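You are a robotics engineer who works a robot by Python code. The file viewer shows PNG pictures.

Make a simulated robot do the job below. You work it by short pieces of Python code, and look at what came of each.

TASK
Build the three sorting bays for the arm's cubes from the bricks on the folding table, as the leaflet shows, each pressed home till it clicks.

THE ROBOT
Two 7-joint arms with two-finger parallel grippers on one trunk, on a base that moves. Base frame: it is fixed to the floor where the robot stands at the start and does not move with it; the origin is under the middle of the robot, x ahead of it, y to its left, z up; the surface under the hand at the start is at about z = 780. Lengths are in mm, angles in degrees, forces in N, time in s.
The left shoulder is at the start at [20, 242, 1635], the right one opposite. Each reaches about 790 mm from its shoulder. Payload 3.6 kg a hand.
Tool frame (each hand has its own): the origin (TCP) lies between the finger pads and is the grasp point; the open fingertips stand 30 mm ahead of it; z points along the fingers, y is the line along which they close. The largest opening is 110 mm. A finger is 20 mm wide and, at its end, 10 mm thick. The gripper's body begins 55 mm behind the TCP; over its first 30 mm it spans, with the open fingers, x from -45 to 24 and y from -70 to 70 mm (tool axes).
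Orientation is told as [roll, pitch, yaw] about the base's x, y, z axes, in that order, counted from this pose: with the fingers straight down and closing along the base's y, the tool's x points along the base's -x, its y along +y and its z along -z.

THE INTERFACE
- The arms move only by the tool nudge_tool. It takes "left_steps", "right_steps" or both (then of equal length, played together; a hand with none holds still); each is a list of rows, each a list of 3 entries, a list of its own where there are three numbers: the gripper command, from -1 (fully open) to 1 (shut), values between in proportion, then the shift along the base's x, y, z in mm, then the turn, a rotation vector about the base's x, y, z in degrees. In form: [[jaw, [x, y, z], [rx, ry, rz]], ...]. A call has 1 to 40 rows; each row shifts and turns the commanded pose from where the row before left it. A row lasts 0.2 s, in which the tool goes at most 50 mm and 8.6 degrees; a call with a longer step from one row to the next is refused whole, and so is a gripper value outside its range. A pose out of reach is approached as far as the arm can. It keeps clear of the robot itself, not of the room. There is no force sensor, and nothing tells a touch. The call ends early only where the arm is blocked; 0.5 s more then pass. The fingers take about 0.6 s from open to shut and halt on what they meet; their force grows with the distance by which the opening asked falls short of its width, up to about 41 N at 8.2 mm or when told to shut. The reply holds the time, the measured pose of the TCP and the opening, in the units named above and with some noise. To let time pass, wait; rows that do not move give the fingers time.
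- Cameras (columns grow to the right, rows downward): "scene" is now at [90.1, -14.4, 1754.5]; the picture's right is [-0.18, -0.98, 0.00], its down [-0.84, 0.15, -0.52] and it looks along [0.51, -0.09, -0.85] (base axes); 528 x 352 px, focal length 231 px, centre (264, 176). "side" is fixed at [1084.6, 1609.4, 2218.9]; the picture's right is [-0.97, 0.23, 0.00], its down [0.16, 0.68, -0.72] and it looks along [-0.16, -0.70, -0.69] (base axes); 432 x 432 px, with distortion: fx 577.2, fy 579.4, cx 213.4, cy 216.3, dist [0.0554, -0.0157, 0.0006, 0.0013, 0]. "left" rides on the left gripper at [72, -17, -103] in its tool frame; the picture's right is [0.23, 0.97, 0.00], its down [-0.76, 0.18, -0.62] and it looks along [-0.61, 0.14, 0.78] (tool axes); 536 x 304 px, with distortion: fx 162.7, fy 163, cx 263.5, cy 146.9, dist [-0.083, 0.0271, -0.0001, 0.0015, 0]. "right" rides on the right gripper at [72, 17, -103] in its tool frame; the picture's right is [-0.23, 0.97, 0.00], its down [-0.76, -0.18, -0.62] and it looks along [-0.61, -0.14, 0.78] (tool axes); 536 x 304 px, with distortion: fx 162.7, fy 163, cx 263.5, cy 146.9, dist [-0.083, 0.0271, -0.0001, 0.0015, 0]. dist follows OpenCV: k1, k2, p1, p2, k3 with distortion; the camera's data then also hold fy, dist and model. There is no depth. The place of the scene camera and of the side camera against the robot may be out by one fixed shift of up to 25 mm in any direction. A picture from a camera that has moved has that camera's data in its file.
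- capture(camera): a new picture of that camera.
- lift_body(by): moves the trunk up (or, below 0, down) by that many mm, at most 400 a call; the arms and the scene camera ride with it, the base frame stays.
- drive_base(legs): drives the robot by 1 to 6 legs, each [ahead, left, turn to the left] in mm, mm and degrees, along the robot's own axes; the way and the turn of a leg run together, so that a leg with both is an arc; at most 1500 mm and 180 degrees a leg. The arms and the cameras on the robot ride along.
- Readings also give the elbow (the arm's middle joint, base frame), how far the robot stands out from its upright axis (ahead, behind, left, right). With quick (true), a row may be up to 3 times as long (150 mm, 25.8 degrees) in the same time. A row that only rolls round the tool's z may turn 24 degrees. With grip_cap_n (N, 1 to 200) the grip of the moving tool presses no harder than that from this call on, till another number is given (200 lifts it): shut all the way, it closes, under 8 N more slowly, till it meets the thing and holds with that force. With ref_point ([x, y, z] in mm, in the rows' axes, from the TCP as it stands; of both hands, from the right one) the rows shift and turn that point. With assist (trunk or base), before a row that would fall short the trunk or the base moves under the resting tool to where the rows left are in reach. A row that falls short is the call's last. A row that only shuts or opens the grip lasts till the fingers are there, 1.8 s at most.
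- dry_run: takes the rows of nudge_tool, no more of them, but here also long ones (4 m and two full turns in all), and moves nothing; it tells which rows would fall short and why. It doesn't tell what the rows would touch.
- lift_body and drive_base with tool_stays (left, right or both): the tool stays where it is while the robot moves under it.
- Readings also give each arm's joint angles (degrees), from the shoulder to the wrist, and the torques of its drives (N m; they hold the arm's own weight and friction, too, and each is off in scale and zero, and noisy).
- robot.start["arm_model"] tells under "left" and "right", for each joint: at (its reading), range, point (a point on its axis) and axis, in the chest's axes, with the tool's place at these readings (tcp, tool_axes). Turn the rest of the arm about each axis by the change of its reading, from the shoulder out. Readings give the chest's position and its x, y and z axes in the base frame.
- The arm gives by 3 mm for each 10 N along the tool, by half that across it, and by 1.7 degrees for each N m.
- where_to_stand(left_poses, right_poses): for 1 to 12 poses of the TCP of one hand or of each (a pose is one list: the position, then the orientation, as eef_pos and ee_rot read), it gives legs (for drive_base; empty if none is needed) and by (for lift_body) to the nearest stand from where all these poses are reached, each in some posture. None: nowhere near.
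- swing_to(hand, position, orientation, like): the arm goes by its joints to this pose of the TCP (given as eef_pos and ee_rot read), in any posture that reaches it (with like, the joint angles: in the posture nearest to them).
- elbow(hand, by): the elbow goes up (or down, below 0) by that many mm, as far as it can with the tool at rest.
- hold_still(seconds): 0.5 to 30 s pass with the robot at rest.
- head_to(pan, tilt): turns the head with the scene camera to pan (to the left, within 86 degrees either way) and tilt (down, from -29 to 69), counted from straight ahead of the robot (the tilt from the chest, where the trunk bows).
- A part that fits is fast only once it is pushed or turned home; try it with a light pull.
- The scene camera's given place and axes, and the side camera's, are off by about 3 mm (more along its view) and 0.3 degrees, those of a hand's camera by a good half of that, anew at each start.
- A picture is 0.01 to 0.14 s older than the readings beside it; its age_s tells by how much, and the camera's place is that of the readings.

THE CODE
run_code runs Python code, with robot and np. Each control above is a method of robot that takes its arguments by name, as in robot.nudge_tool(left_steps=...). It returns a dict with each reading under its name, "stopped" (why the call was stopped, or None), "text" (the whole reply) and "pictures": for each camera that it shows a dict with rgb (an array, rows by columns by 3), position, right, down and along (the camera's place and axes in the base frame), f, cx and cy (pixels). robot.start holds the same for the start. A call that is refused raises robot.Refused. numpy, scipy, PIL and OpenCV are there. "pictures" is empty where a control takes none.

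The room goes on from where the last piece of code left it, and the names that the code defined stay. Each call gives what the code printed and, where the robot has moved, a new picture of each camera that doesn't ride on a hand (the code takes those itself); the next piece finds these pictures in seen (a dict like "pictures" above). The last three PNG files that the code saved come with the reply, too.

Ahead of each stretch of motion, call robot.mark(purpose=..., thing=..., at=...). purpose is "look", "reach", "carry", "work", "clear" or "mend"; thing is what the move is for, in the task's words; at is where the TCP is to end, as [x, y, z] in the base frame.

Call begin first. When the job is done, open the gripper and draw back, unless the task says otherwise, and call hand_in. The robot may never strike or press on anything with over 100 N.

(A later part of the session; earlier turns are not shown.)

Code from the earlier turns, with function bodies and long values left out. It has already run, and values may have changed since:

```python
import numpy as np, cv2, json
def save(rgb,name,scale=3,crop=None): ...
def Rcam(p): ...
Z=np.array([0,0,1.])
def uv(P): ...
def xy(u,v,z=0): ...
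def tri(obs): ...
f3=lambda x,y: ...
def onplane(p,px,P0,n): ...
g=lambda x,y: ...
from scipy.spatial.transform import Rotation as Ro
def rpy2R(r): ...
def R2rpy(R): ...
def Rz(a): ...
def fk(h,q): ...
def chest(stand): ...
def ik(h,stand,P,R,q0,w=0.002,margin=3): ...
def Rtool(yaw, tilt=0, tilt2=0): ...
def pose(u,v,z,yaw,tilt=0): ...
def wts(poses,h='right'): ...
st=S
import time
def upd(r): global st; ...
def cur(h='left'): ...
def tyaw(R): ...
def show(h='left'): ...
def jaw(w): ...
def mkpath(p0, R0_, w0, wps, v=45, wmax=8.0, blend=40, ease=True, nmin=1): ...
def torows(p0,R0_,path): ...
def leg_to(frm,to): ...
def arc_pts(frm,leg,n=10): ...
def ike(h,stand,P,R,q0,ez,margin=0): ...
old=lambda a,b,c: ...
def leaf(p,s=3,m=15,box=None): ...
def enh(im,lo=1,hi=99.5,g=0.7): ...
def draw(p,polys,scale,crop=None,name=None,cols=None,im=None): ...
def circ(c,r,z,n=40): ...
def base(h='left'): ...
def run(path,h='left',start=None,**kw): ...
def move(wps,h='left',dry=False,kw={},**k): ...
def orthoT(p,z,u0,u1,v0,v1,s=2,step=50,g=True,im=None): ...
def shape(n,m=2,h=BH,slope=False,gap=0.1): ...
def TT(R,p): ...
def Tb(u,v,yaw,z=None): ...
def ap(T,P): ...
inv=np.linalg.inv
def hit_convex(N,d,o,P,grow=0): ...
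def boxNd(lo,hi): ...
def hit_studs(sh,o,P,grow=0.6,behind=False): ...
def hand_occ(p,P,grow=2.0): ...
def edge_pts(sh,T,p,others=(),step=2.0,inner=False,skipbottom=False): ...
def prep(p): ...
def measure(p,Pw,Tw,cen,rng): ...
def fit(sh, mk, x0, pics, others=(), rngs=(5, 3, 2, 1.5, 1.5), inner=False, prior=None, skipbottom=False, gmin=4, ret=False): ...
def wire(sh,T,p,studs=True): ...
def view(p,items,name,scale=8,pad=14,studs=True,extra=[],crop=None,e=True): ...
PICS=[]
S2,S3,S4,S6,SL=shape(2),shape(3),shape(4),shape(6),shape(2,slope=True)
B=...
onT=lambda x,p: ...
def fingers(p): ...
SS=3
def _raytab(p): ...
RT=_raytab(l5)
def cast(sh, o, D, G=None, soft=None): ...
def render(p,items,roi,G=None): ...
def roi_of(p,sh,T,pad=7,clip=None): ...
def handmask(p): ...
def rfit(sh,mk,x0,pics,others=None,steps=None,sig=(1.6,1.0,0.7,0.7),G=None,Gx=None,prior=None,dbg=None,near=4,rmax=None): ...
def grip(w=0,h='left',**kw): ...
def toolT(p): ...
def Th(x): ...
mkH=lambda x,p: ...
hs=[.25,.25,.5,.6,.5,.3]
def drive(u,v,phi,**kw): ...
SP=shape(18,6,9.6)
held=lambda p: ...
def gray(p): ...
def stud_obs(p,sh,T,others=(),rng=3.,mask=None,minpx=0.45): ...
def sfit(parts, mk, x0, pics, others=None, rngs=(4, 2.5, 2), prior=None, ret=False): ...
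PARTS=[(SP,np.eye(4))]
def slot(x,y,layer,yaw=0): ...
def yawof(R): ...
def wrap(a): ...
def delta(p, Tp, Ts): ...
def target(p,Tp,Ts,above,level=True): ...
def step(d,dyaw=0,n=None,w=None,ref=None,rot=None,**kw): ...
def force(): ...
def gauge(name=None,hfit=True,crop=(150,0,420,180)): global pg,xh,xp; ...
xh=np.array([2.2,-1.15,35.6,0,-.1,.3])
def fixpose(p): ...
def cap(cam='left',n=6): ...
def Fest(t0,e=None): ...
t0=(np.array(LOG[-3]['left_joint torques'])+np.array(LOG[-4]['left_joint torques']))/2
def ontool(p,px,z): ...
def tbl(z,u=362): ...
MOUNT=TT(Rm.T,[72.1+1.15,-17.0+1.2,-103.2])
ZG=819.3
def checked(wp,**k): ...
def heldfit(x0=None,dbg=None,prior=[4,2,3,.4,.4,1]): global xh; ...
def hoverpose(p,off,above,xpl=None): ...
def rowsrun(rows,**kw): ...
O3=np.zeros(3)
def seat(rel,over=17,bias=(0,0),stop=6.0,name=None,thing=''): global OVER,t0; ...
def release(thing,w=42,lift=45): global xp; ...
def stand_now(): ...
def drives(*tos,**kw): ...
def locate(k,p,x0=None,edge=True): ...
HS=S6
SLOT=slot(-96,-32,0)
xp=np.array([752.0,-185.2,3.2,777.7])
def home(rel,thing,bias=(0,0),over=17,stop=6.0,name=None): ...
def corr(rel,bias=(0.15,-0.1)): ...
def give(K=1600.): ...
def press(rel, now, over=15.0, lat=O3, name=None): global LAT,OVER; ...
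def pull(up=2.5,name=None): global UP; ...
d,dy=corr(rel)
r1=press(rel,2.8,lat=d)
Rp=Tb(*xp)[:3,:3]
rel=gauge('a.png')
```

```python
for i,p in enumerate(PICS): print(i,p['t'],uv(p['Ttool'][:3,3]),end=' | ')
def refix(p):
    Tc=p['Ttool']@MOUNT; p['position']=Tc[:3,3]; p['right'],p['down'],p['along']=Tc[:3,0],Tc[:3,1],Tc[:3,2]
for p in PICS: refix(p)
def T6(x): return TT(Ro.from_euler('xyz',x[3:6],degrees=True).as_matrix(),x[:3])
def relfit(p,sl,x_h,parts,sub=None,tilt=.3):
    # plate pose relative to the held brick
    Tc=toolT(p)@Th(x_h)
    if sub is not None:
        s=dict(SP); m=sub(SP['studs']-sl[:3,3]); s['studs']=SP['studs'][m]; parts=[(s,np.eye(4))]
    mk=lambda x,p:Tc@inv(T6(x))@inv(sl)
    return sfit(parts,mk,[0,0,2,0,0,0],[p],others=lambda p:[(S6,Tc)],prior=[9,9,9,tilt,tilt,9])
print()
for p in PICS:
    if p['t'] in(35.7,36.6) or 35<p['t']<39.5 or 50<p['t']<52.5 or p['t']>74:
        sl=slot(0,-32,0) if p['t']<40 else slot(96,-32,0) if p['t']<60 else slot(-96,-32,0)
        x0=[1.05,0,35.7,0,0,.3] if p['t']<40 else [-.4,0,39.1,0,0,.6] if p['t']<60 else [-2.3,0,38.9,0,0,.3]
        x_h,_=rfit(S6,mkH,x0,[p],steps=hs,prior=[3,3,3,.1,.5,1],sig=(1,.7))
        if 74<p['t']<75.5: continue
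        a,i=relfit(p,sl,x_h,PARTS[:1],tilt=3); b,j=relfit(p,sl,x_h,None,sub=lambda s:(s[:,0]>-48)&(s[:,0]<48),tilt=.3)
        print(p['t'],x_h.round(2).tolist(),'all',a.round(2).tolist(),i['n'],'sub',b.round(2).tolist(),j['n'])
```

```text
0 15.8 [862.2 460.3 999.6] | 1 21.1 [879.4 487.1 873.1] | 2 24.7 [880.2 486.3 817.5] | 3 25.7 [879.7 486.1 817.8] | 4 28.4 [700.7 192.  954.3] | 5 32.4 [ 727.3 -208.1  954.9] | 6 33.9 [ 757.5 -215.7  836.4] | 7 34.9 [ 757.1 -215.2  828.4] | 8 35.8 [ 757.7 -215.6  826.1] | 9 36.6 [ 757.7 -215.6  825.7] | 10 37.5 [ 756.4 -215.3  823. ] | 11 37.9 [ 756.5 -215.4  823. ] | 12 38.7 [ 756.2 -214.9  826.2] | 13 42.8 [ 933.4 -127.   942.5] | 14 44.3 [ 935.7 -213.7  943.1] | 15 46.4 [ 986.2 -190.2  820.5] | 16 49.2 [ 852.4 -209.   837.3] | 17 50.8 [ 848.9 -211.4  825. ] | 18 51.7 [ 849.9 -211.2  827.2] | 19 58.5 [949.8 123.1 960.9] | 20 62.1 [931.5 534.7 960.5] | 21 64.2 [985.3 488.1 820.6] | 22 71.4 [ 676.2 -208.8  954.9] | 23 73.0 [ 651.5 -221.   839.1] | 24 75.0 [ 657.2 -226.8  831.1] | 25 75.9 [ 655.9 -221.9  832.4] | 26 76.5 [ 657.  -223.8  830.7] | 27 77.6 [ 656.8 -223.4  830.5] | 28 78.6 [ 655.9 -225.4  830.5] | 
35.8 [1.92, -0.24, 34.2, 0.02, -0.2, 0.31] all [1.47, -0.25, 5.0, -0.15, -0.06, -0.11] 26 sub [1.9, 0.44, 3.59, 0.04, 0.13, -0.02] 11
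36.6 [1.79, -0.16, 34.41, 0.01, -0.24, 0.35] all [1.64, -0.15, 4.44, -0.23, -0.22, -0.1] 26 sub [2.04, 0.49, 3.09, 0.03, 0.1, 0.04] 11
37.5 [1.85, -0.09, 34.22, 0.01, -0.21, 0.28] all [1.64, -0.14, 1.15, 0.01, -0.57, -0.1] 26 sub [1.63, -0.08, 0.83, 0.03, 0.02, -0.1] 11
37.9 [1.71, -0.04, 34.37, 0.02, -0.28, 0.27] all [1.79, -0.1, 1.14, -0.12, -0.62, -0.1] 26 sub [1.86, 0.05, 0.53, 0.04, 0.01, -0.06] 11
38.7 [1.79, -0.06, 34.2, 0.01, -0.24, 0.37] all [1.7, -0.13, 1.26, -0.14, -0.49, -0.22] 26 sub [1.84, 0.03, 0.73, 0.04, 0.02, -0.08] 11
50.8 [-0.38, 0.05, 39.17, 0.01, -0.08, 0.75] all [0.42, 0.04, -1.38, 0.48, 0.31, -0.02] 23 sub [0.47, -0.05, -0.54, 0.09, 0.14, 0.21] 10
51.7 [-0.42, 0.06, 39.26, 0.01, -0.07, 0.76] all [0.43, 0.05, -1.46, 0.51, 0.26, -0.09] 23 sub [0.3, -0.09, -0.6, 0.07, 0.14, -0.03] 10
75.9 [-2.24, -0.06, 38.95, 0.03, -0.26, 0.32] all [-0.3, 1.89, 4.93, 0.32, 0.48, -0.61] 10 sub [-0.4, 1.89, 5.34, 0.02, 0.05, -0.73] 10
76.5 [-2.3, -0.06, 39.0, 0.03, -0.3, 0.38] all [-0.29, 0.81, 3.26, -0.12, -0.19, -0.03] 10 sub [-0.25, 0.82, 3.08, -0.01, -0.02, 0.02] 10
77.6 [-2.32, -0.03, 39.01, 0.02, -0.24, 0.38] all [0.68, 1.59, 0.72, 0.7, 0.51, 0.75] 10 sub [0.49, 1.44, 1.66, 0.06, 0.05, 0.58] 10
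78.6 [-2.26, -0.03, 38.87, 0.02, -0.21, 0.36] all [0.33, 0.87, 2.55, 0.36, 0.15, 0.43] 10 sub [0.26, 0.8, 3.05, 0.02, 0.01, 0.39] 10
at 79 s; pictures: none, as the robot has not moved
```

```python
SP2=shape(18,6,6.4); UPZ=TT(np.eye(3),[0,0,3.2])
def relfit2(p,sl,x_h,x0,parts,tilt=.3,dbg=None,rmax=None):
    Tc=toolT(p)@Th(x_h); mk=lambda x,p:Tc@inv(T6(x))@inv(sl)@UPZ
    Tp=Tc@inv(T6(x0))@inv(sl)
    return rfit(SP2,mk,x0,[p],others=[(HS,Tc)]+[(s,Tp@T) for s,T in parts[1:]],steps=[.25,.25,.4,.3,.3,.2],prior=[5,5,5,tilt,tilt,5],sig=(.8,.7,.7),dbg=dbg,near=3)
for k in (7,8,10,12,16,17,18,23,24,25,26,27,28):
    p=PICS[k]
    sl=slot(0,-32,0) if p['t']<40 else slot(96,-32,0) if p['t']<60 else slot(-96,-32,0)
    x_h=np.array([3.3,-.05,35.7,0,-.1,.3] if p['t']<40 else [-.4,0.05,39.15,0,-.1,.75] if p['t']<60 else [-2.28,-.05,38.95,0,-.25,.35])
    pa=PARTS[:1] if p['t']<40 else PARTS[:2] if p['t']<60 else PARTS
    Tc=toolT(p)@Th(x_h); xq=np.array([755,-184,2.9,777.6]) if p['t']<40 else np.array([751.7,-184.5,3.1,777.5]) if p['t']<60 else np.array([752.8,-186.3,3.3,778])
    r=inv(Tb(*xq)@sl)@Tc; x0=np.r_[r[:3,3],0,0,yawof(r)]
    a,i=sfit(pa,lambda x,p:Tc@inv(T6(x))@inv(sl),x0,[p],others=lambda p:[(S6,Tc)],prior=[9,9,9,.3,.3,9])
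    b,j=relfit2(p,sl,x_h,a,pa,dbg='a.png' if k==28 else None)
    print(k,p['t'],'studs',a.round(2).tolist(),i['n'],'render',b.round(2).tolist(),j['r2'],j['sd'])
```

```text
7 34.9 studs [-0.16, -0.22, 5.51, 0.08, 0.16, -0.19] 26 render [-0.16, -0.23, 6.26, -0.0, -0.08, -0.21] 0.83 [0.05, 0.08, 0.23, 0.16, 0.11, 0.05]
8 35.8 studs [0.09, -0.06, 3.41, -0.04, 0.02, -0.1] 26 render [0.11, 0.02, 3.86, -0.12, -0.1, -0.1] 0.84 [0.05, 0.08, 0.21, 0.15, 0.11, 0.05]
10 37.5 studs [0.21, -0.1, -0.43, 0.01, -0.31, -0.1] 26 render [0.24, -0.05, -0.0, 0.06, -0.51, -0.1] 0.83 [0.05, 0.07, 0.2, 0.14, 0.1, 0.05]
12 38.7 studs [0.2, -0.11, -0.43, -0.05, -0.23, -0.14] 26 render [0.24, -0.03, -0.03, 0.04, -0.5, -0.13] 0.84 [0.05, 0.08, 0.2, 0.14, 0.11, 0.05]
16 49.2 studs [3.84, 1.07, 10.43, -0.07, -0.02, -0.15] 24 render [3.81, 1.06, 10.99, -0.03, -0.13, -0.17] 0.76 [0.11, 0.13, 0.33, 0.21, 0.16, 0.09]
17 50.8 studs [0.32, 0.08, -0.92, 0.12, -0.12, -0.17] 23 render [0.36, 0.12, -0.49, 0.15, -0.2, -0.15] 0.8 [0.08, 0.12, 0.26, 0.18, 0.14, 0.08]
18 51.7 studs [0.31, 0.06, -0.86, 0.09, -0.1, -0.2] 23 render [0.38, 0.15, -0.42, 0.11, -0.2, -0.15] 0.8 [0.08, 0.12, 0.27, 0.18, 0.13, 0.08]
23 73.0 studs [-3.53, 1.39, 12.79, 0.03, 0.06, -0.27] 9 render [-3.57, 1.57, 13.47, 0.05, 0.11, -0.33] 0.73 [0.27, 0.23, 0.54, 0.26, 0.25, 0.23]
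24 75.0 studs [0.52, -3.75, 3.9, 0.12, 0.04, -0.51] 13 render [0.51, -3.67, 4.41, 0.15, 0.0, -0.58] 0.77 [0.18, 0.18, 0.41, 0.22, 0.22, 0.16]
25 75.9 studs [-0.38, 1.88, 5.43, 0.02, 0.05, -0.76] 10 render [-0.32, 2.07, 6.07, 0.01, 0.07, -0.68] 0.72 [0.22, 0.21, 0.49, 0.25, 0.24, 0.19]
26 76.5 studs [-0.29, 0.82, 3.2, -0.01, -0.01, 0.04] 10 render [-0.15, 1.06, 3.82, 0.0, -0.04, 0.2] 0.78 [0.18, 0.2, 0.43, 0.23, 0.23, 0.16]
27 77.6 studs [0.44, 1.4, 1.76, 0.06, 0.05, 0.61] 10 render [0.2, 1.32, 2.6, 0.07, -0.04, 0.46] 0.78 [0.18, 0.2, 0.44, 0.24, 0.23, 0.17]
28 78.6 studs [0.27, 0.75, 3.03, 0.02, 0.01, 0.4] 10 render [0.01, 0.87, 3.64, 0.03, -0.07, 0.14] 0.77 [0.18, 0.18, 0.44, 0.24, 0.23, 0.17]
at 79 s; pictures: a.png
```

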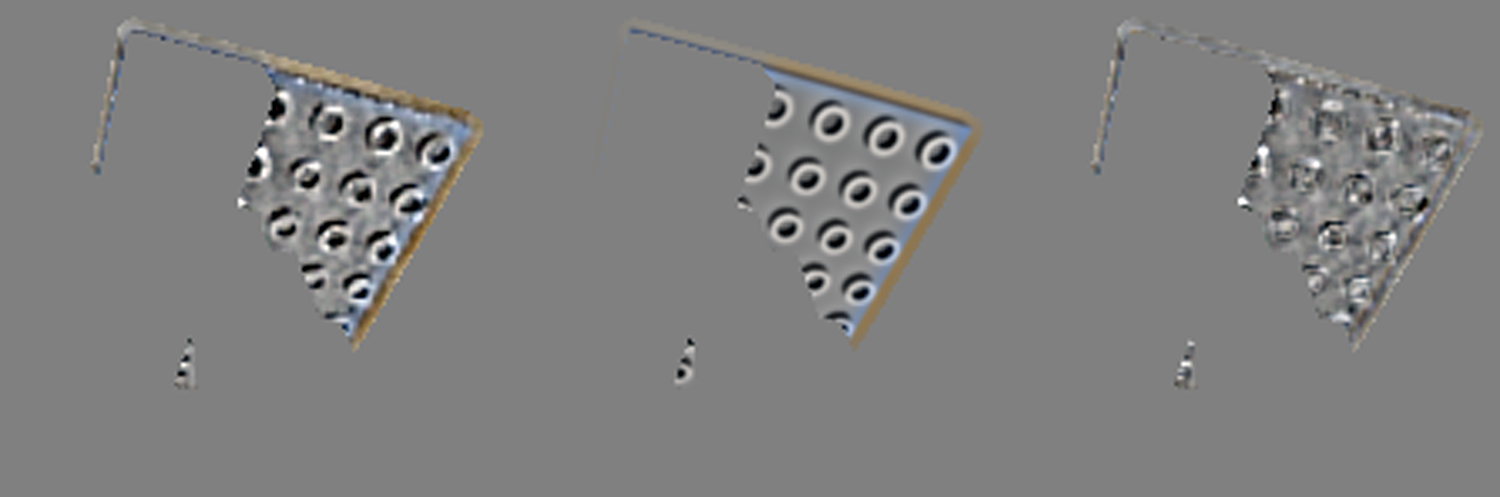

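```python
def gauge(name=None,hfit=True,crop=(150,0,420,180),fine=False,quiet=False):
    global xp,xh,pg
    p=pg=cap()
    if hfit:
        x,i=rfit(HS,mkH,xh,[p],steps=hs,prior=[2,1,2,.15,.6,.7],sig=(1.0,.7,.7))
    else: x,i=xh,{'r2':0}
    Tc=toolT(p)@Th(x); hl=lambda p:[(HS,Tc)]
    xp,j=sfit(PARTS,lambda x,p:Tb(*x),xp,[p],others=hl); rel=inv(Tb(*xp)@SLOT)@Tc
    eul=lambda T:Ro.from_matrix(T[:3,:3]).as_euler('xyz',degrees=True)
    print(' held',x.round(2).tolist(),i['r2'],'plate',xp.round(2).tolist(),j['n'],j['med'],'tcp',uv(cur()[0]),tyaw(cur()[1]),'w',st['left_grip_width'])
    Tl=inv(Tb(*xp))@Tc; print('   off slot (plate axes)',(Tl[:3,3]-SLOT[:3,3]).round(2).tolist(),eul(rel).round(2).tolist())
    if fine:
        b,j=relfit2(p,SLOT,x,np.r_[rel[:3,3],eul(rel)],PARTS); print('   render',(SLOT[:3,:3]@b[:3]).round(2).tolist(),b[3:].round(2).tolist(),j['r2'])
    if name: view(p,[(s,Tb(*xp)@T) for s,T in PARTS]+[(HS,Tc)],name,crop=crop)
    return rel
xh=np.array([-2.28,-.05,38.95,0,-.25,.35])
Rp=Tb(*xp)[:3,:3]
rowsrun([(0,[0,0,6],O3),(0,Rp@[0,-.9,2.5],[0,0,-.15]),(0,[0,0,-2],O3),(0,[0,0,-1.8],O3)]); rel=gauge(fine=True); print(Fest(t0))
```

```text
held [-2.25, -0.04, 38.88, 0.05, -0.26, 0.36] 0.81 plate [753.26, -188.34, 3.57, 776.91] 10 0.26 tcp [ 657.5 -227.1  830. ] [-0.1 -0.4  3.9] w 30.3
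   off slot (plate axes) [0.57, -0.86, 4.63] [-0.15, -0.66, -0.03]
   render [0.26, -0.85, 5.07] [-0.06, -0.57, -0.3] 0.75
(1.51010672463108, [0.352, 0.114, 0.178, 0.255, -0.004, 0.007, -0.0], array([1.1, 9.9, 0.6, 1. ]))
at 80 s; pictures: scene, side
```

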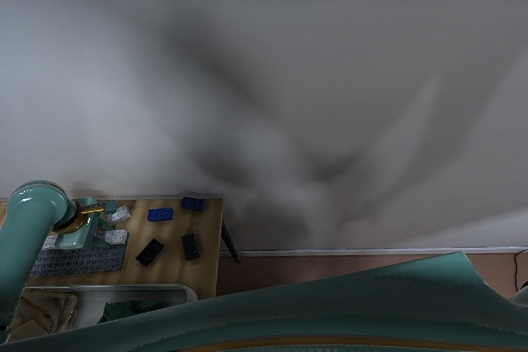

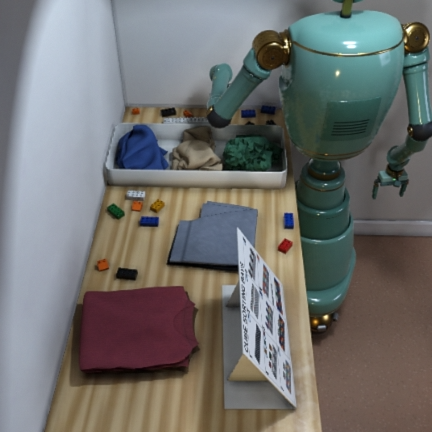

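```python
rowsrun([(0,Rp@[-.2,1.0,0],O3)]); rel=gauge(fine=True); print(Fest(t0))
```

```text
held [-2.16, -0.09, 38.67, 0.07, -0.24, 0.38] 0.81 plate [752.94, -188.56, 3.69, 778.51] 10 0.23 tcp [ 657.4 -226.2  830.4] [-0.1 -0.4  3.9] w 30.3
   off slot (plate axes) [0.64, 0.49, 3.63] [-0.17, -0.64, -0.17]
   render [0.45, 0.37, 4.47] [-0.11, -0.54, -0.27] 0.77
(0.6126744946670928, [0.351, 0.114, 0.178, 0.255, -0.004, 0.007, -0.0], array([ 1.3,  0.6, -1.4,  0.3]))
at 80 s; pictures: scene, side
```

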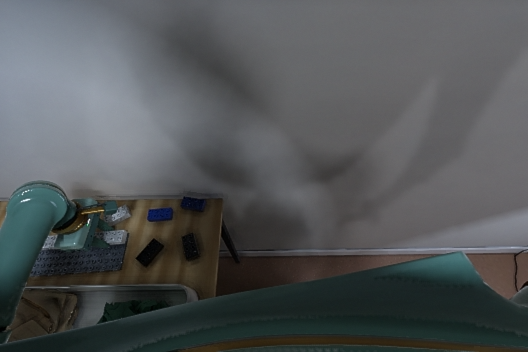

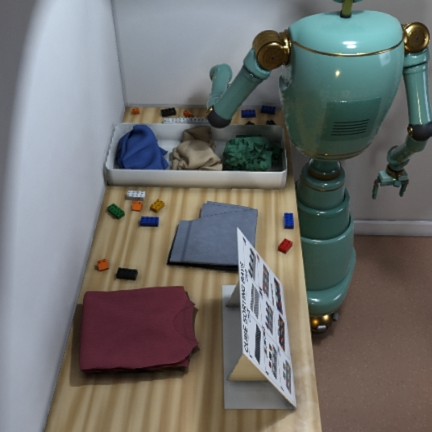

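```python
rowsrun([(0,Rp@[-.15,-.1,-1.5],O3),(0,[0,0,-2.5],O3)]); rel=gauge(fine=True); print(Fest(t0))
```

```text
held [-2.23, -0.06, 38.75, 0.03, -0.27, 0.37] 0.81 plate [753.42, -186.34, 3.84, 778.34] 10 0.24 tcp [ 657.7 -224.8  829.7] [-0.2 -0.4  3.8] w 30.3
   off slot (plate axes) [0.45, -0.17, 3.02] [-0.23, -0.67, -0.41]
   render [0.29, -0.11, 3.5] [-0.14, -0.62, -0.52] 0.76
(7.613952158501404, [0.352, 0.114, 0.178, 0.256, -0.004, 0.007, -0.0], array([ 3.9, 20.7, 10.7, 10.6]))
at 81 s; pictures: scene, side
```

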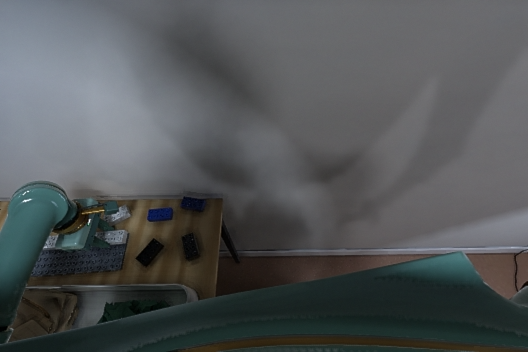

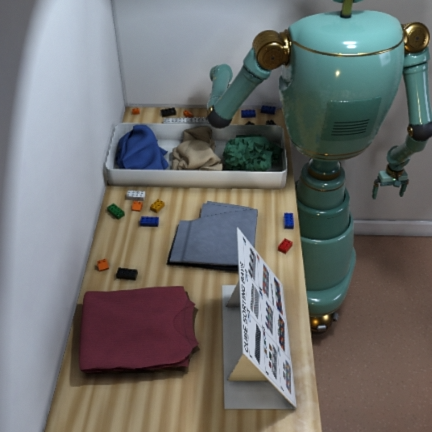

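```python
robot.mark(purpose='work',thing='white 2x6 brick',at=[float(x) for x in xy(657,-225,826)])
def press(rel,now,over=14.,lat=O3,name=None,comp=.6,dyaw=0):
    global OVER,LAT
    z0=cur()[0][2]; tot=rel[2,3]+over-now; g=give()*33; g[2]=0; LAT=-g*comp
    rowsrun([(0,LAT*f+lat*l+[0,0,-tot*f],[0,0,dyaw*l]) for f,l in((.2,1),(.3,0),(.3,0),(.2,0))])
    r=gauge(name); z=cur()[0][2]
    if st['stopped']: OVER=0;LAT=O3
    else: OVER=now+tot-(rel[2,3]-r[2,3])
    print(' fell',round(z0-z,2),'over',round(OVER,1),'F',round(Fest(t0)[0],1)); return r
r1=press(rel,3.0,over=15,dyaw=.3)
if r1[2,3]<1.2: r2=pull(2.5,'a.png')
```

```text
held [-2.39, -0.04, 39.02, 0.03, -0.34, 0.44] 0.81 plate [753.62, -187.48, 3.78, 777.38] 10 0.21 tcp [ 657.9 -225.3  825.2] [-0.8 -0.7  3.9] w 30.3
   off slot (plate axes) [0.83, 0.01, -0.76] [-0.82, -1.04, -0.32]
 fell 4.5 over 14.2 F 37.2
 held [-2.31, -0.02, 38.85, 0.02, -0.31, 0.37] 0.81 plate [752.69, -187.08, 3.54, 781.2] 10 0.18 tcp [ 657.5 -224.8  828.3] [-0.1  0.1  3.9] w 30.3
   off slot (plate axes) [0.92, 0.19, -1.36] [-0.12, -0.22, -0.01]
 rose 3.1 F 0.2
at 83 s; pictures: scene, side, a.png
```

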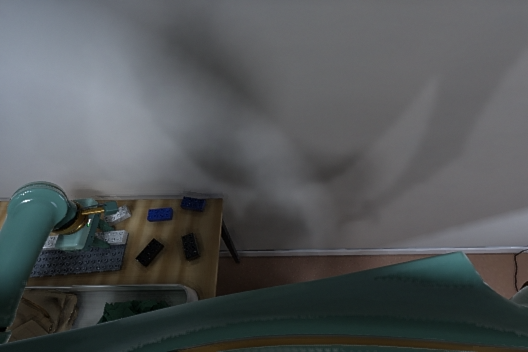

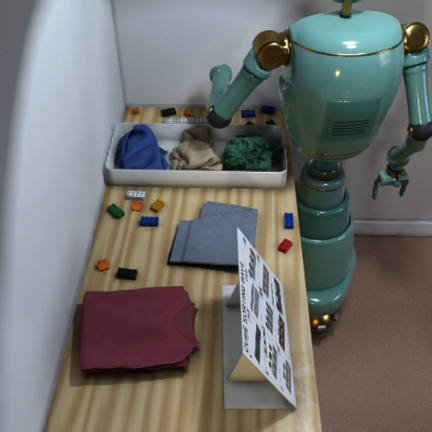

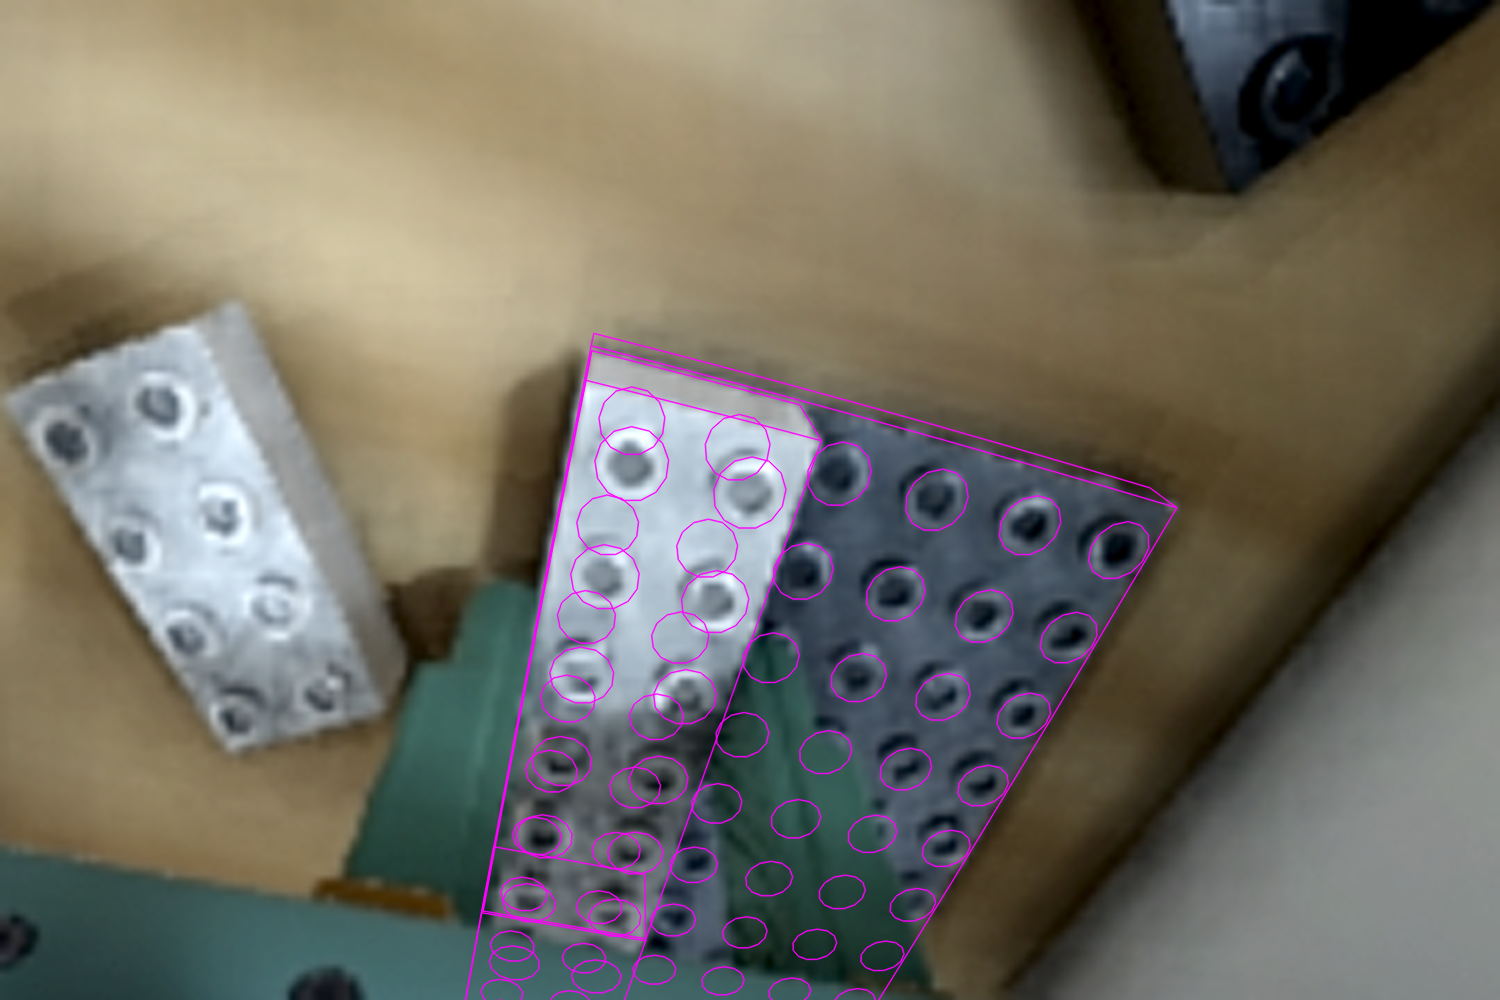

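```python
Gx=lambda x:dict(SR=x[-4],RI=x[-3],SH=x[-2],HD=x[-1])
gs=[.2,.2,.3,.6]; gp=[1,1,2,2]
for k in (7,16,23):
    p=PICS[k]
    x_h=np.array([3.3,-.05,35.7,0,-.1,.3] if p['t']<40 else [-.4,0.05,39.15,0,-.1,.75] if p['t']<60 else [-2.28,-.05,38.95,0,-.25,.35])
    x,i=rfit(S6,lambda x,p:mkH(x[:6],p),np.r_[x_h,4.8,2.85,4.2,4],[p],steps=hs+gs,prior=[3,3,3,.15,.4,1]+gp,Gx=Gx,sig=(.7,)*4); print(k,'held',x.round(2).tolist(),i['r2'],i['sd'][-4:])
    Tc=toolT(p)@Th(x[:6]); pa=PARTS[:1] if p['t']<40 else PARTS[:2] if p['t']<60 else PARTS
    xq=np.array([755,-184,2.9,777.6]) if p['t']<40 else np.array([751.7,-184.5,3.1,777.5]) if p['t']<60 else np.array([752.8,-186.3,3.3,778])
    xq,_=sfit(pa,lambda x,p:Tb(*x),xq,[p],others=lambda p:[(S6,Tc)]); Tp=Tb(*xq)
    x,i=rfit(SP2,lambda x,p:Tp@T6(x[:6])@UPZ,np.r_[0,0,0,0,0,0,4.8,2.85,4.2,4],[p],others=[(S6,Tc)]+[(s,Tp@T) for s,T in pa[1:]],steps=[.25,.25,.4,.3,.2,.2]+gs,prior=[3,3,3,.5,.5,1]+gp,Gx=Gx,sig=(.7,)*3,near=3,dbg='a.png' if k==7 else None); print(k,'plate',x.round(2).tolist(),i['r2'],i['sd'][-4:])
```

```text
7 held [3.37, -0.01, 35.67, 0.03, -0.14, 0.36, 4.82, 2.62, 3.99, 2.8] 0.83 [0.16, 0.15, 0.42, 1.09]
7 plate [-0.05, -0.11, -0.78, -0.08, 0.11, -0.0, 4.67, 2.77, 4.34, 2.71] 0.84 [0.05, 0.05, 0.22, 0.7]
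16 held [-0.28, -0.01, 39.29, 0.02, -0.34, 0.67, 4.72, 2.76, 4.1, 3.08] 0.79 [0.16, 0.17, 0.43, 1.17]
16 plate [0.05, -0.1, -0.63, -0.06, 0.03, 0.08, 4.79, 2.73, 4.27, 3.23] 0.77 [0.07, 0.07, 0.32, 1.11]
23 held [-2.26, 0.04, 39.33, 0.05, -0.31, 0.26, 4.73, 2.77, 4.19, 3.1] 0.8 [0.16, 0.14, 0.41, 1.12]
23 plate [0.13, 0.12, -0.78, -0.04, -0.19, 0.14, 4.64, 2.72, 4.39, 2.88] 0.74 [0.2, 0.2, 0.49, 1.03]
at 83 s; pictures: a.png
```

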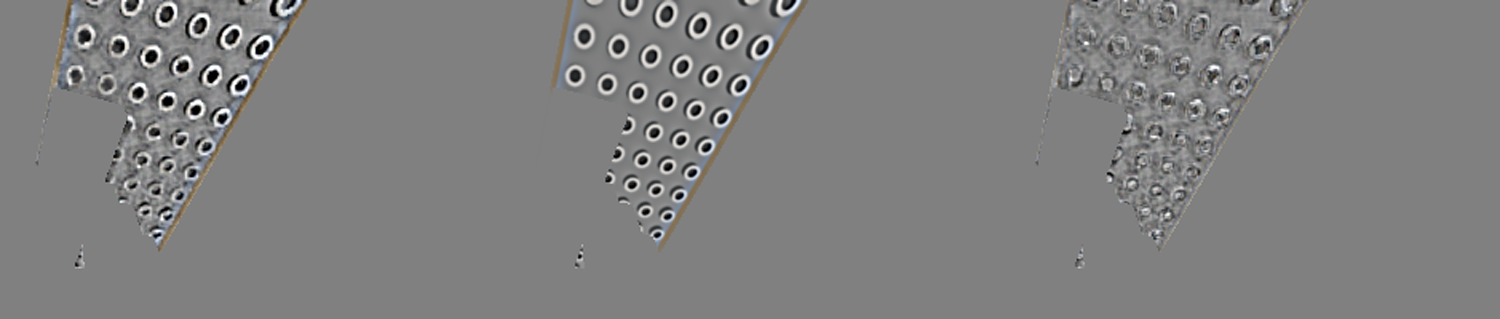

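```python
GEO=dict(SR=4.7,RI=2.75,SH=4.45,HD=3.0); SH=4.45; SR=4.7
def render2(p,items,roi,off=0):
    x0,y0,x1,y1=roi; hh,ww=(y1-y0)*SS,(x1-x0)*SS; dep=np.full((hh,ww),np.inf,np.float32); lab=np.zeros((hh,ww),np.int32); Rc=Rcam(p)
    for i,(sh,T,r) in enumerate(items):
        a0,b0,a1,b1=max(r[0],x0),max(r[1],y0),min(r[2],x1),min(r[3],y1)
        if a1<=a0 or b1<=b0: continue
        Dc=RT[b0*SS:b1*SS,a0*SS:a1*SS]; s=Dc.shape[:2]
        d,l=cast(sh,ap(inv(T),p['position']).astype(np.float32),Dc.reshape(-1,3)@(Rc@T[:3,:3]).astype(np.float32))
        sl=(slice((b0-y0)*SS,(b1-y0)*SS),slice((a0-x0)*SS,(a1-x0)*SS)); d=d.reshape(s); m=d<dep[sl]
        dep[sl][m]=d[m]; lab[sl][m]=l.reshape(s)[m]+12*(i+off)
    return lab,dep
def safe_roi(p,sh,T):
    try: return roi_of(p,sh,T,pad=5,clip=200)
    except ValueError: return (0,0,0,0)
def jfit(p,xq,x_h,parts=None,hs_=None,iters=3,dbg=None,roi=(130,0,450,175),hprior=(2,.3,2,.12,.4,.5),tilt=.3,nohold=False):
    parts=[(SP2,UPZ)]+list((parts or PARTS)[1:]); hsh=hs_ or HS; Tt=toolT(p)
    piv=TT(np.eye(3),SLOT[:3,3]); Tp0=Tb(*xq)
    mkA=lambda a:Tp0@piv@T6(a)@inv(piv)
    a=np.zeros(6); h=np.array(x_h,float); h0=h.copy()
    rois=[safe_roi(p,s,Tp0@T) for s,T in parts]; rh=safe_roi(p,hsh,Tt@Th(h)) if not nohold else (0,0,0,0)
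    rA=lambda a:render2(p,[(s,mkA(a)@T,r) for (s,T),r in zip(parts,rois)],roi,1)
    rH=lambda h:render2(p,[(hsh,Tt@Th(h),rh)],roi,0)
    mix=lambda A,H:np.where(H[1]<A[1]+0.3,H[0],A[0])
    x0,y0,x1,y1=roi; hh,ww=y1-y0,x1-x0; hm=handmask(p)[y0:y1,x0:x1]
    down=lambda im:cv2.GaussianBlur(cv2.resize(im,(ww,hh),interpolation=cv2.INTER_AREA),(0,0),.6)
    obs=np.log(p['rgb'][y0:y1,x0:x1].astype(np.float32)+25); stA=np.array([.25,.25,.4,.3,.25,.2]); stH=np.array(hs)
    for it in range(iters):
        A_=rA(a); H_=rH(h); lab=mix(A_,H_)
        fg=cv2.resize((lab>0).astype(np.float32),(ww,hh),interpolation=cv2.INTER_AREA)>0
        valid=~hm&(cv2.dilate(fg.astype(np.uint8),cv2.getStructuringElement(cv2.MORPH_ELLIPSE,(7,7)))>0)
        vf=valid.astype(np.float32); nb=cv2.GaussianBlur(vf,(0,0),2.5)+1e-6
        def hp(im):
            im=im.reshape(hh,ww,-1)
            return np.stack([(im[...,c]-cv2.GaussianBlur(im[...,c]*vf,(0,0),2.5)/nb)[valid] for c in range(im.shape[2])],1)
        Y=hp(obs); ids=[k for k in np.unique(lab) if k>0]
        Am=np.hstack([hp(down((lab==k).astype(np.float32))) for k in ids]); w=np.ones(len(Y)); reg=2e-2*np.eye(len(ids))
        for _ in range(3):
            Ni=inv((Am*w[:,None]).T@Am+reg); Cf=Ni@((Am*w[:,None]).T@Y); Rr=Y-Am@Cf; e=np.linalg.norm(Rr,axis=1); s_=np.median(e)*2.5+1e-4; w=1/(1+(e/s_)**2)
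        lut=np.zeros((12*(len(parts)+2),3),np.float32); lut[ids]=Cf
        J=[]
        for j in range(6 if nohold else 12):
            d=np.zeros(6); d[j%6]=(stA if j<6 else stH)[j%6]
            l1_,l2_=(mix(rA(a+d),H_),mix(rA(a-d),H_)) if j<6 else (mix(A_,rH(h+d)),mix(A_,rH(h-d)))
            dj=hp(down(lut[l1_]-lut[l2_]))/(2*d[j%6]); dj-=Am@(Ni@((Am*w[:,None]).T@dj)); J.append((dj*np.sqrt(w)[:,None]).ravel()/s_)
        J=np.array(J).T/3; r=(Rr*np.sqrt(w)[:,None]).ravel()/s_/3; n=J.shape[1]
        Pm=np.diag(1/np.r_[5,5,5,tilt,tilt,5,hprior]**2)[:n,:n]; Hs=J.T@J+Pm
        hd=h-h0; hd[3]=h[3]; hd[1]=h[1]
        dx=np.linalg.solve(Hs,J.T@r-Pm@np.r_[a,hd][:n])*1.25; a=a+dx[:6]
        if not nohold: h=h+dx[6:]
    if dbg:
        o1=np.zeros((hh,ww,3));o2=o1.copy(); o1[valid]=Y; o2[valid]=Am@Cf; o=np.vstack([np.hstack([o1,o2]),np.hstack([o1-o2,(obs-obs.mean())*.3])]); save(np.clip(128+o*128/np.percentile(np.abs(Y),99.5),0,255).astype(np.uint8),dbg,1500/o.shape[1])
    Tp=mkA(a); Tl=inv(Tp)@Tt@Th(h)
    return Tp,h,Tl,dict(r2=round(float(1-(w*e**2).sum()/(w*(Y**2).sum(1)).sum()),2),last=round(float(np.abs(dx).max()),2),sd=np.sqrt(np.diag(inv(Hs))).round(2)[[0,1,2,6,7,8] if not nohold else [0,1,2]].tolist())
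eul=lambda T:Ro.from_matrix(T[:3,:3]).as_euler('xyz',degrees=True)
SL3=SLOT
for k in (10,12,17,18,26,31,32,33):
    p=PICS[k]; t1=time.time()
    SLOT=slot(0,-32,0) if p['t']<40 else slot(96,-32,0) if p['t']<60 else slot(-96,-32,0)
    x_h=np.array([3.3,-.05,35.7,0,-.1,.3] if p['t']<40 else [-.4,0.05,39.15,0,-.1,.75] if p['t']<60 else [-2.28,-.05,38.95,0,-.25,.35])
    pa=PARTS[:1] if p['t']<40 else PARTS[:2] if p['t']<60 else PARTS
    xq=np.array([754,-184,2.9,777.6]) if p['t']<40 else np.array([751.7,-184.5,3.1,777.5]) if p['t']<60 else np.array([752.8,-186.3,3.3,778])
    xq,_=sfit(pa,lambda x,p:Tb(*x),xq,[p],others=lambda p:[(S6,toolT(p)@Th(x_h))])
    Tp,h,Tl,i=jfit(p,xq,x_h,pa,dbg='a.png' if k==18 else None)
    print(k,p['t'],h.round(2).tolist(),(Tl[:3,3]-SLOT[:3,3]).round(2).tolist(),eul(Tl).round(2).tolist(),i,round(time.time()-t1))
SLOT=SL3
```

```text
10 37.5 [3.31, -0.02, 36.06, 0.04, 0.08, 0.36] [0.22, -0.06, 0.26] [-0.17, -0.32, -0.17] {'r2': 0.83, 'last': 0.07, 'sd': [0.04, 0.06, 0.16, 0.12, 0.07, 0.2]} 17
12 38.7 [3.32, -0.05, 36.09, 0.03, 0.1, 0.41] [0.24, -0.04, 0.06] [-0.17, -0.13, -0.21] {'r2': 0.82, 'last': 0.1, 'sd': [0.04, 0.06, 0.15, 0.13, 0.07, 0.21]} 18
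17 50.8 [-0.14, -0.02, 39.26, 0.02, -0.08, 0.76] [0.09, 0.05, -0.16] [0.18, -0.26, -0.17] {'r2': 0.82, 'last': 0.04, 'sd': [0.04, 0.07, 0.16, 0.19, 0.09, 0.28]} 22
18 51.7 [-0.14, -0.02, 39.28, 0.02, -0.07, 0.78] [0.09, 0.06, -0.17] [0.18, -0.24, -0.2] {'r2': 0.81, 'last': 0.04, 'sd': [0.04, 0.07, 0.16, 0.2, 0.09, 0.29]} 20
26 76.5 [-2.22, -0.07, 39.23, 0.05, -0.34, 0.41] [-0.47, 1.0, 4.28] [-0.34, -0.58, -0.16] {'r2': 0.78, 'last': 0.04, 'sd': [0.15, 0.15, 0.34, 0.17, 0.09, 0.27]} 8
31 80.7 [-2.32, -0.08, 39.26, 0.05, -0.38, 0.43] [0.22, -0.24, 3.43] [-0.14, -0.74, -0.73] {'r2': 0.78, 'last': 0.17, 'sd': [0.15, 0.15, 0.34, 0.17, 0.09, 0.27]} 11
32 81.7 [-2.36, -0.05, 39.4, 0.06, -0.35, 0.44] [0.65, 0.02, -0.44] [-0.72, -1.05, -0.5] {'r2': 0.78, 'last': 0.08, 'sd': [0.14, 0.13, 0.3, 0.15, 0.09, 0.26]} 8
33 82.6 [-2.32, -0.06, 39.31, 0.06, -0.34, 0.42] [0.78, 0.16, -0.99] [-0.13, -0.39, -0.26] {'r2': 0.77, 'last': 0.12, 'sd': [0.15, 0.14, 0.32, 0.15, 0.09, 0.25]} 8
at 83 s; pictures: a.png
```

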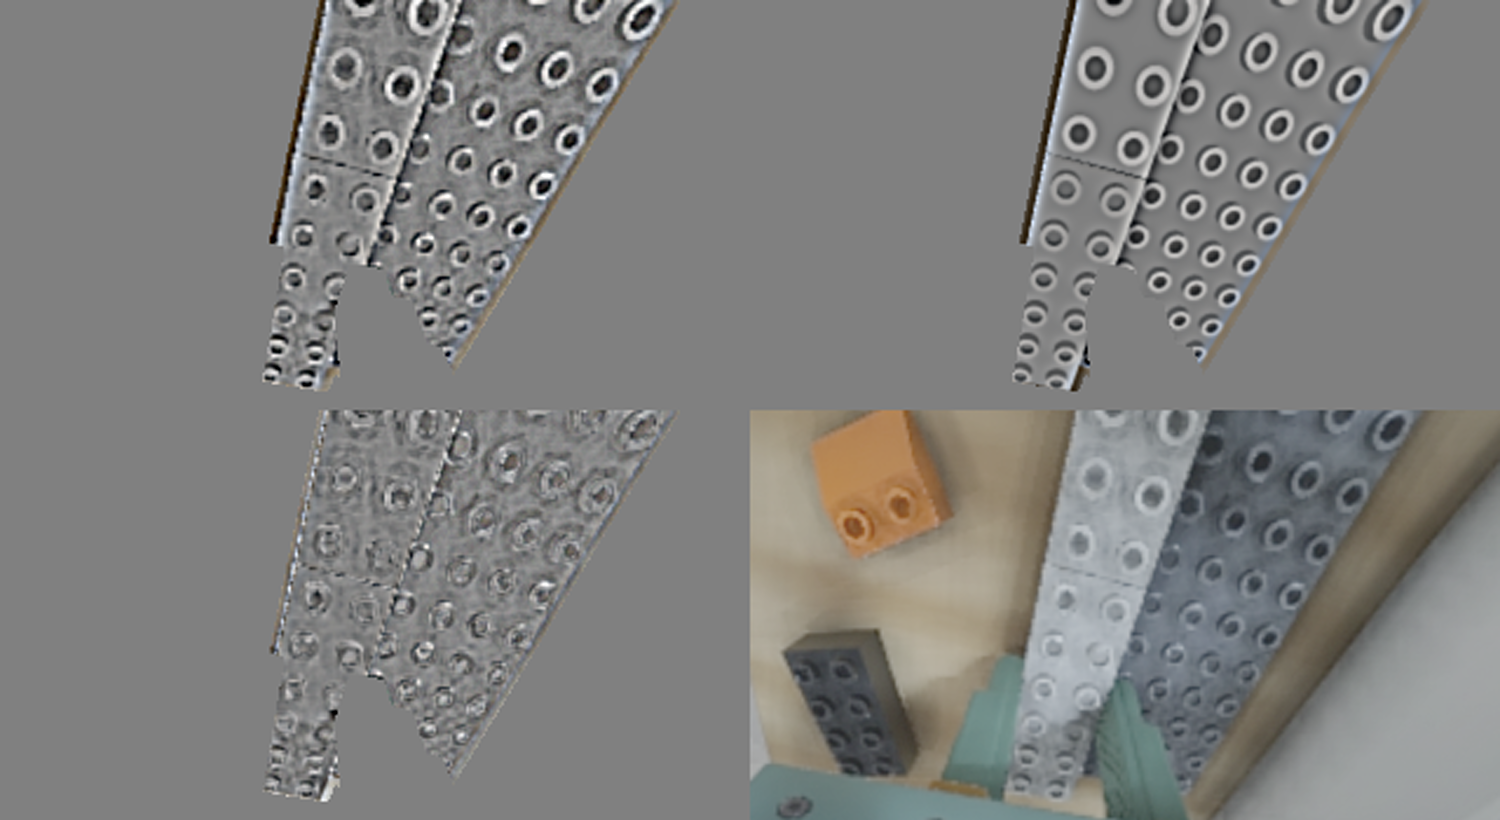

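```python
B['blackC'][1]=np.array([538.5,-192,57]); B['blackD'][1]=np.array([437,-206,-68.4]); B['blueC'][1]=np.array([535.5,-296,4.7]); B['blueD'][1]=np.array([447,-328,-10])
UP=3.0
up=release('white 2x6 brick',w=41)
robot.mark(purpose='reach',thing='black 2x4 brick',at=[float(x) for x in xy(437,-206,ZG)])
checked([up,(xy(560,-212,892),Rtool(-32),48),(xy(441,-206,876),Rtool(-68.4),52)],blend=30); show()
p=cap()
for k in('blackD','blackC','blueC','blueD'):
    try: locate(k,p)
    except Exception as e: print(k,'not seen')
_=view(p,[(B[k][0],Tb(*B[k][1])) for k in('blackD','blackC','blueC','blueD')],'a.png',crop=(60,0,470,200))
save(p['rgb'],'b.png',3)
```

```text
released w 41.1
t 86.7 stopped None left tcp [ 440.  -206.2  874.3] rot [ -0.3  -0.2 -68.3] w 52.1 elbow [ 602.    20.8 1000.7] q [12.5, 22.8, -39.4, 118.8, 77.9, -139.7, 113.1] stand [ 243.4   71.1  -80.4 -348.9]
blackD [([436.0, -204.6, -68.7], 0.57), ([434.3, -200.7, -68.6], 0.67)] [0.2, 0.25, 0.53]
blackC [([537.1, -187.9, 57.2], 0.88), ([537.1, -187.8, 57.1], 0.88)] [0.21, 0.19, 0.57]
blueC [([534.2, -290.6, 5.7], 0.79), ([534.1, -290.0, 7.2], 0.8)] [0.73, 0.86, 2.26]
blueD [([445.6, -323.4, -8.9], 0.89), ([445.3, -323.1, -9.2], 0.89)] [1.7, 0.66, 2.15]
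at 87 s; pictures: scene, side, a.png, b.png
```

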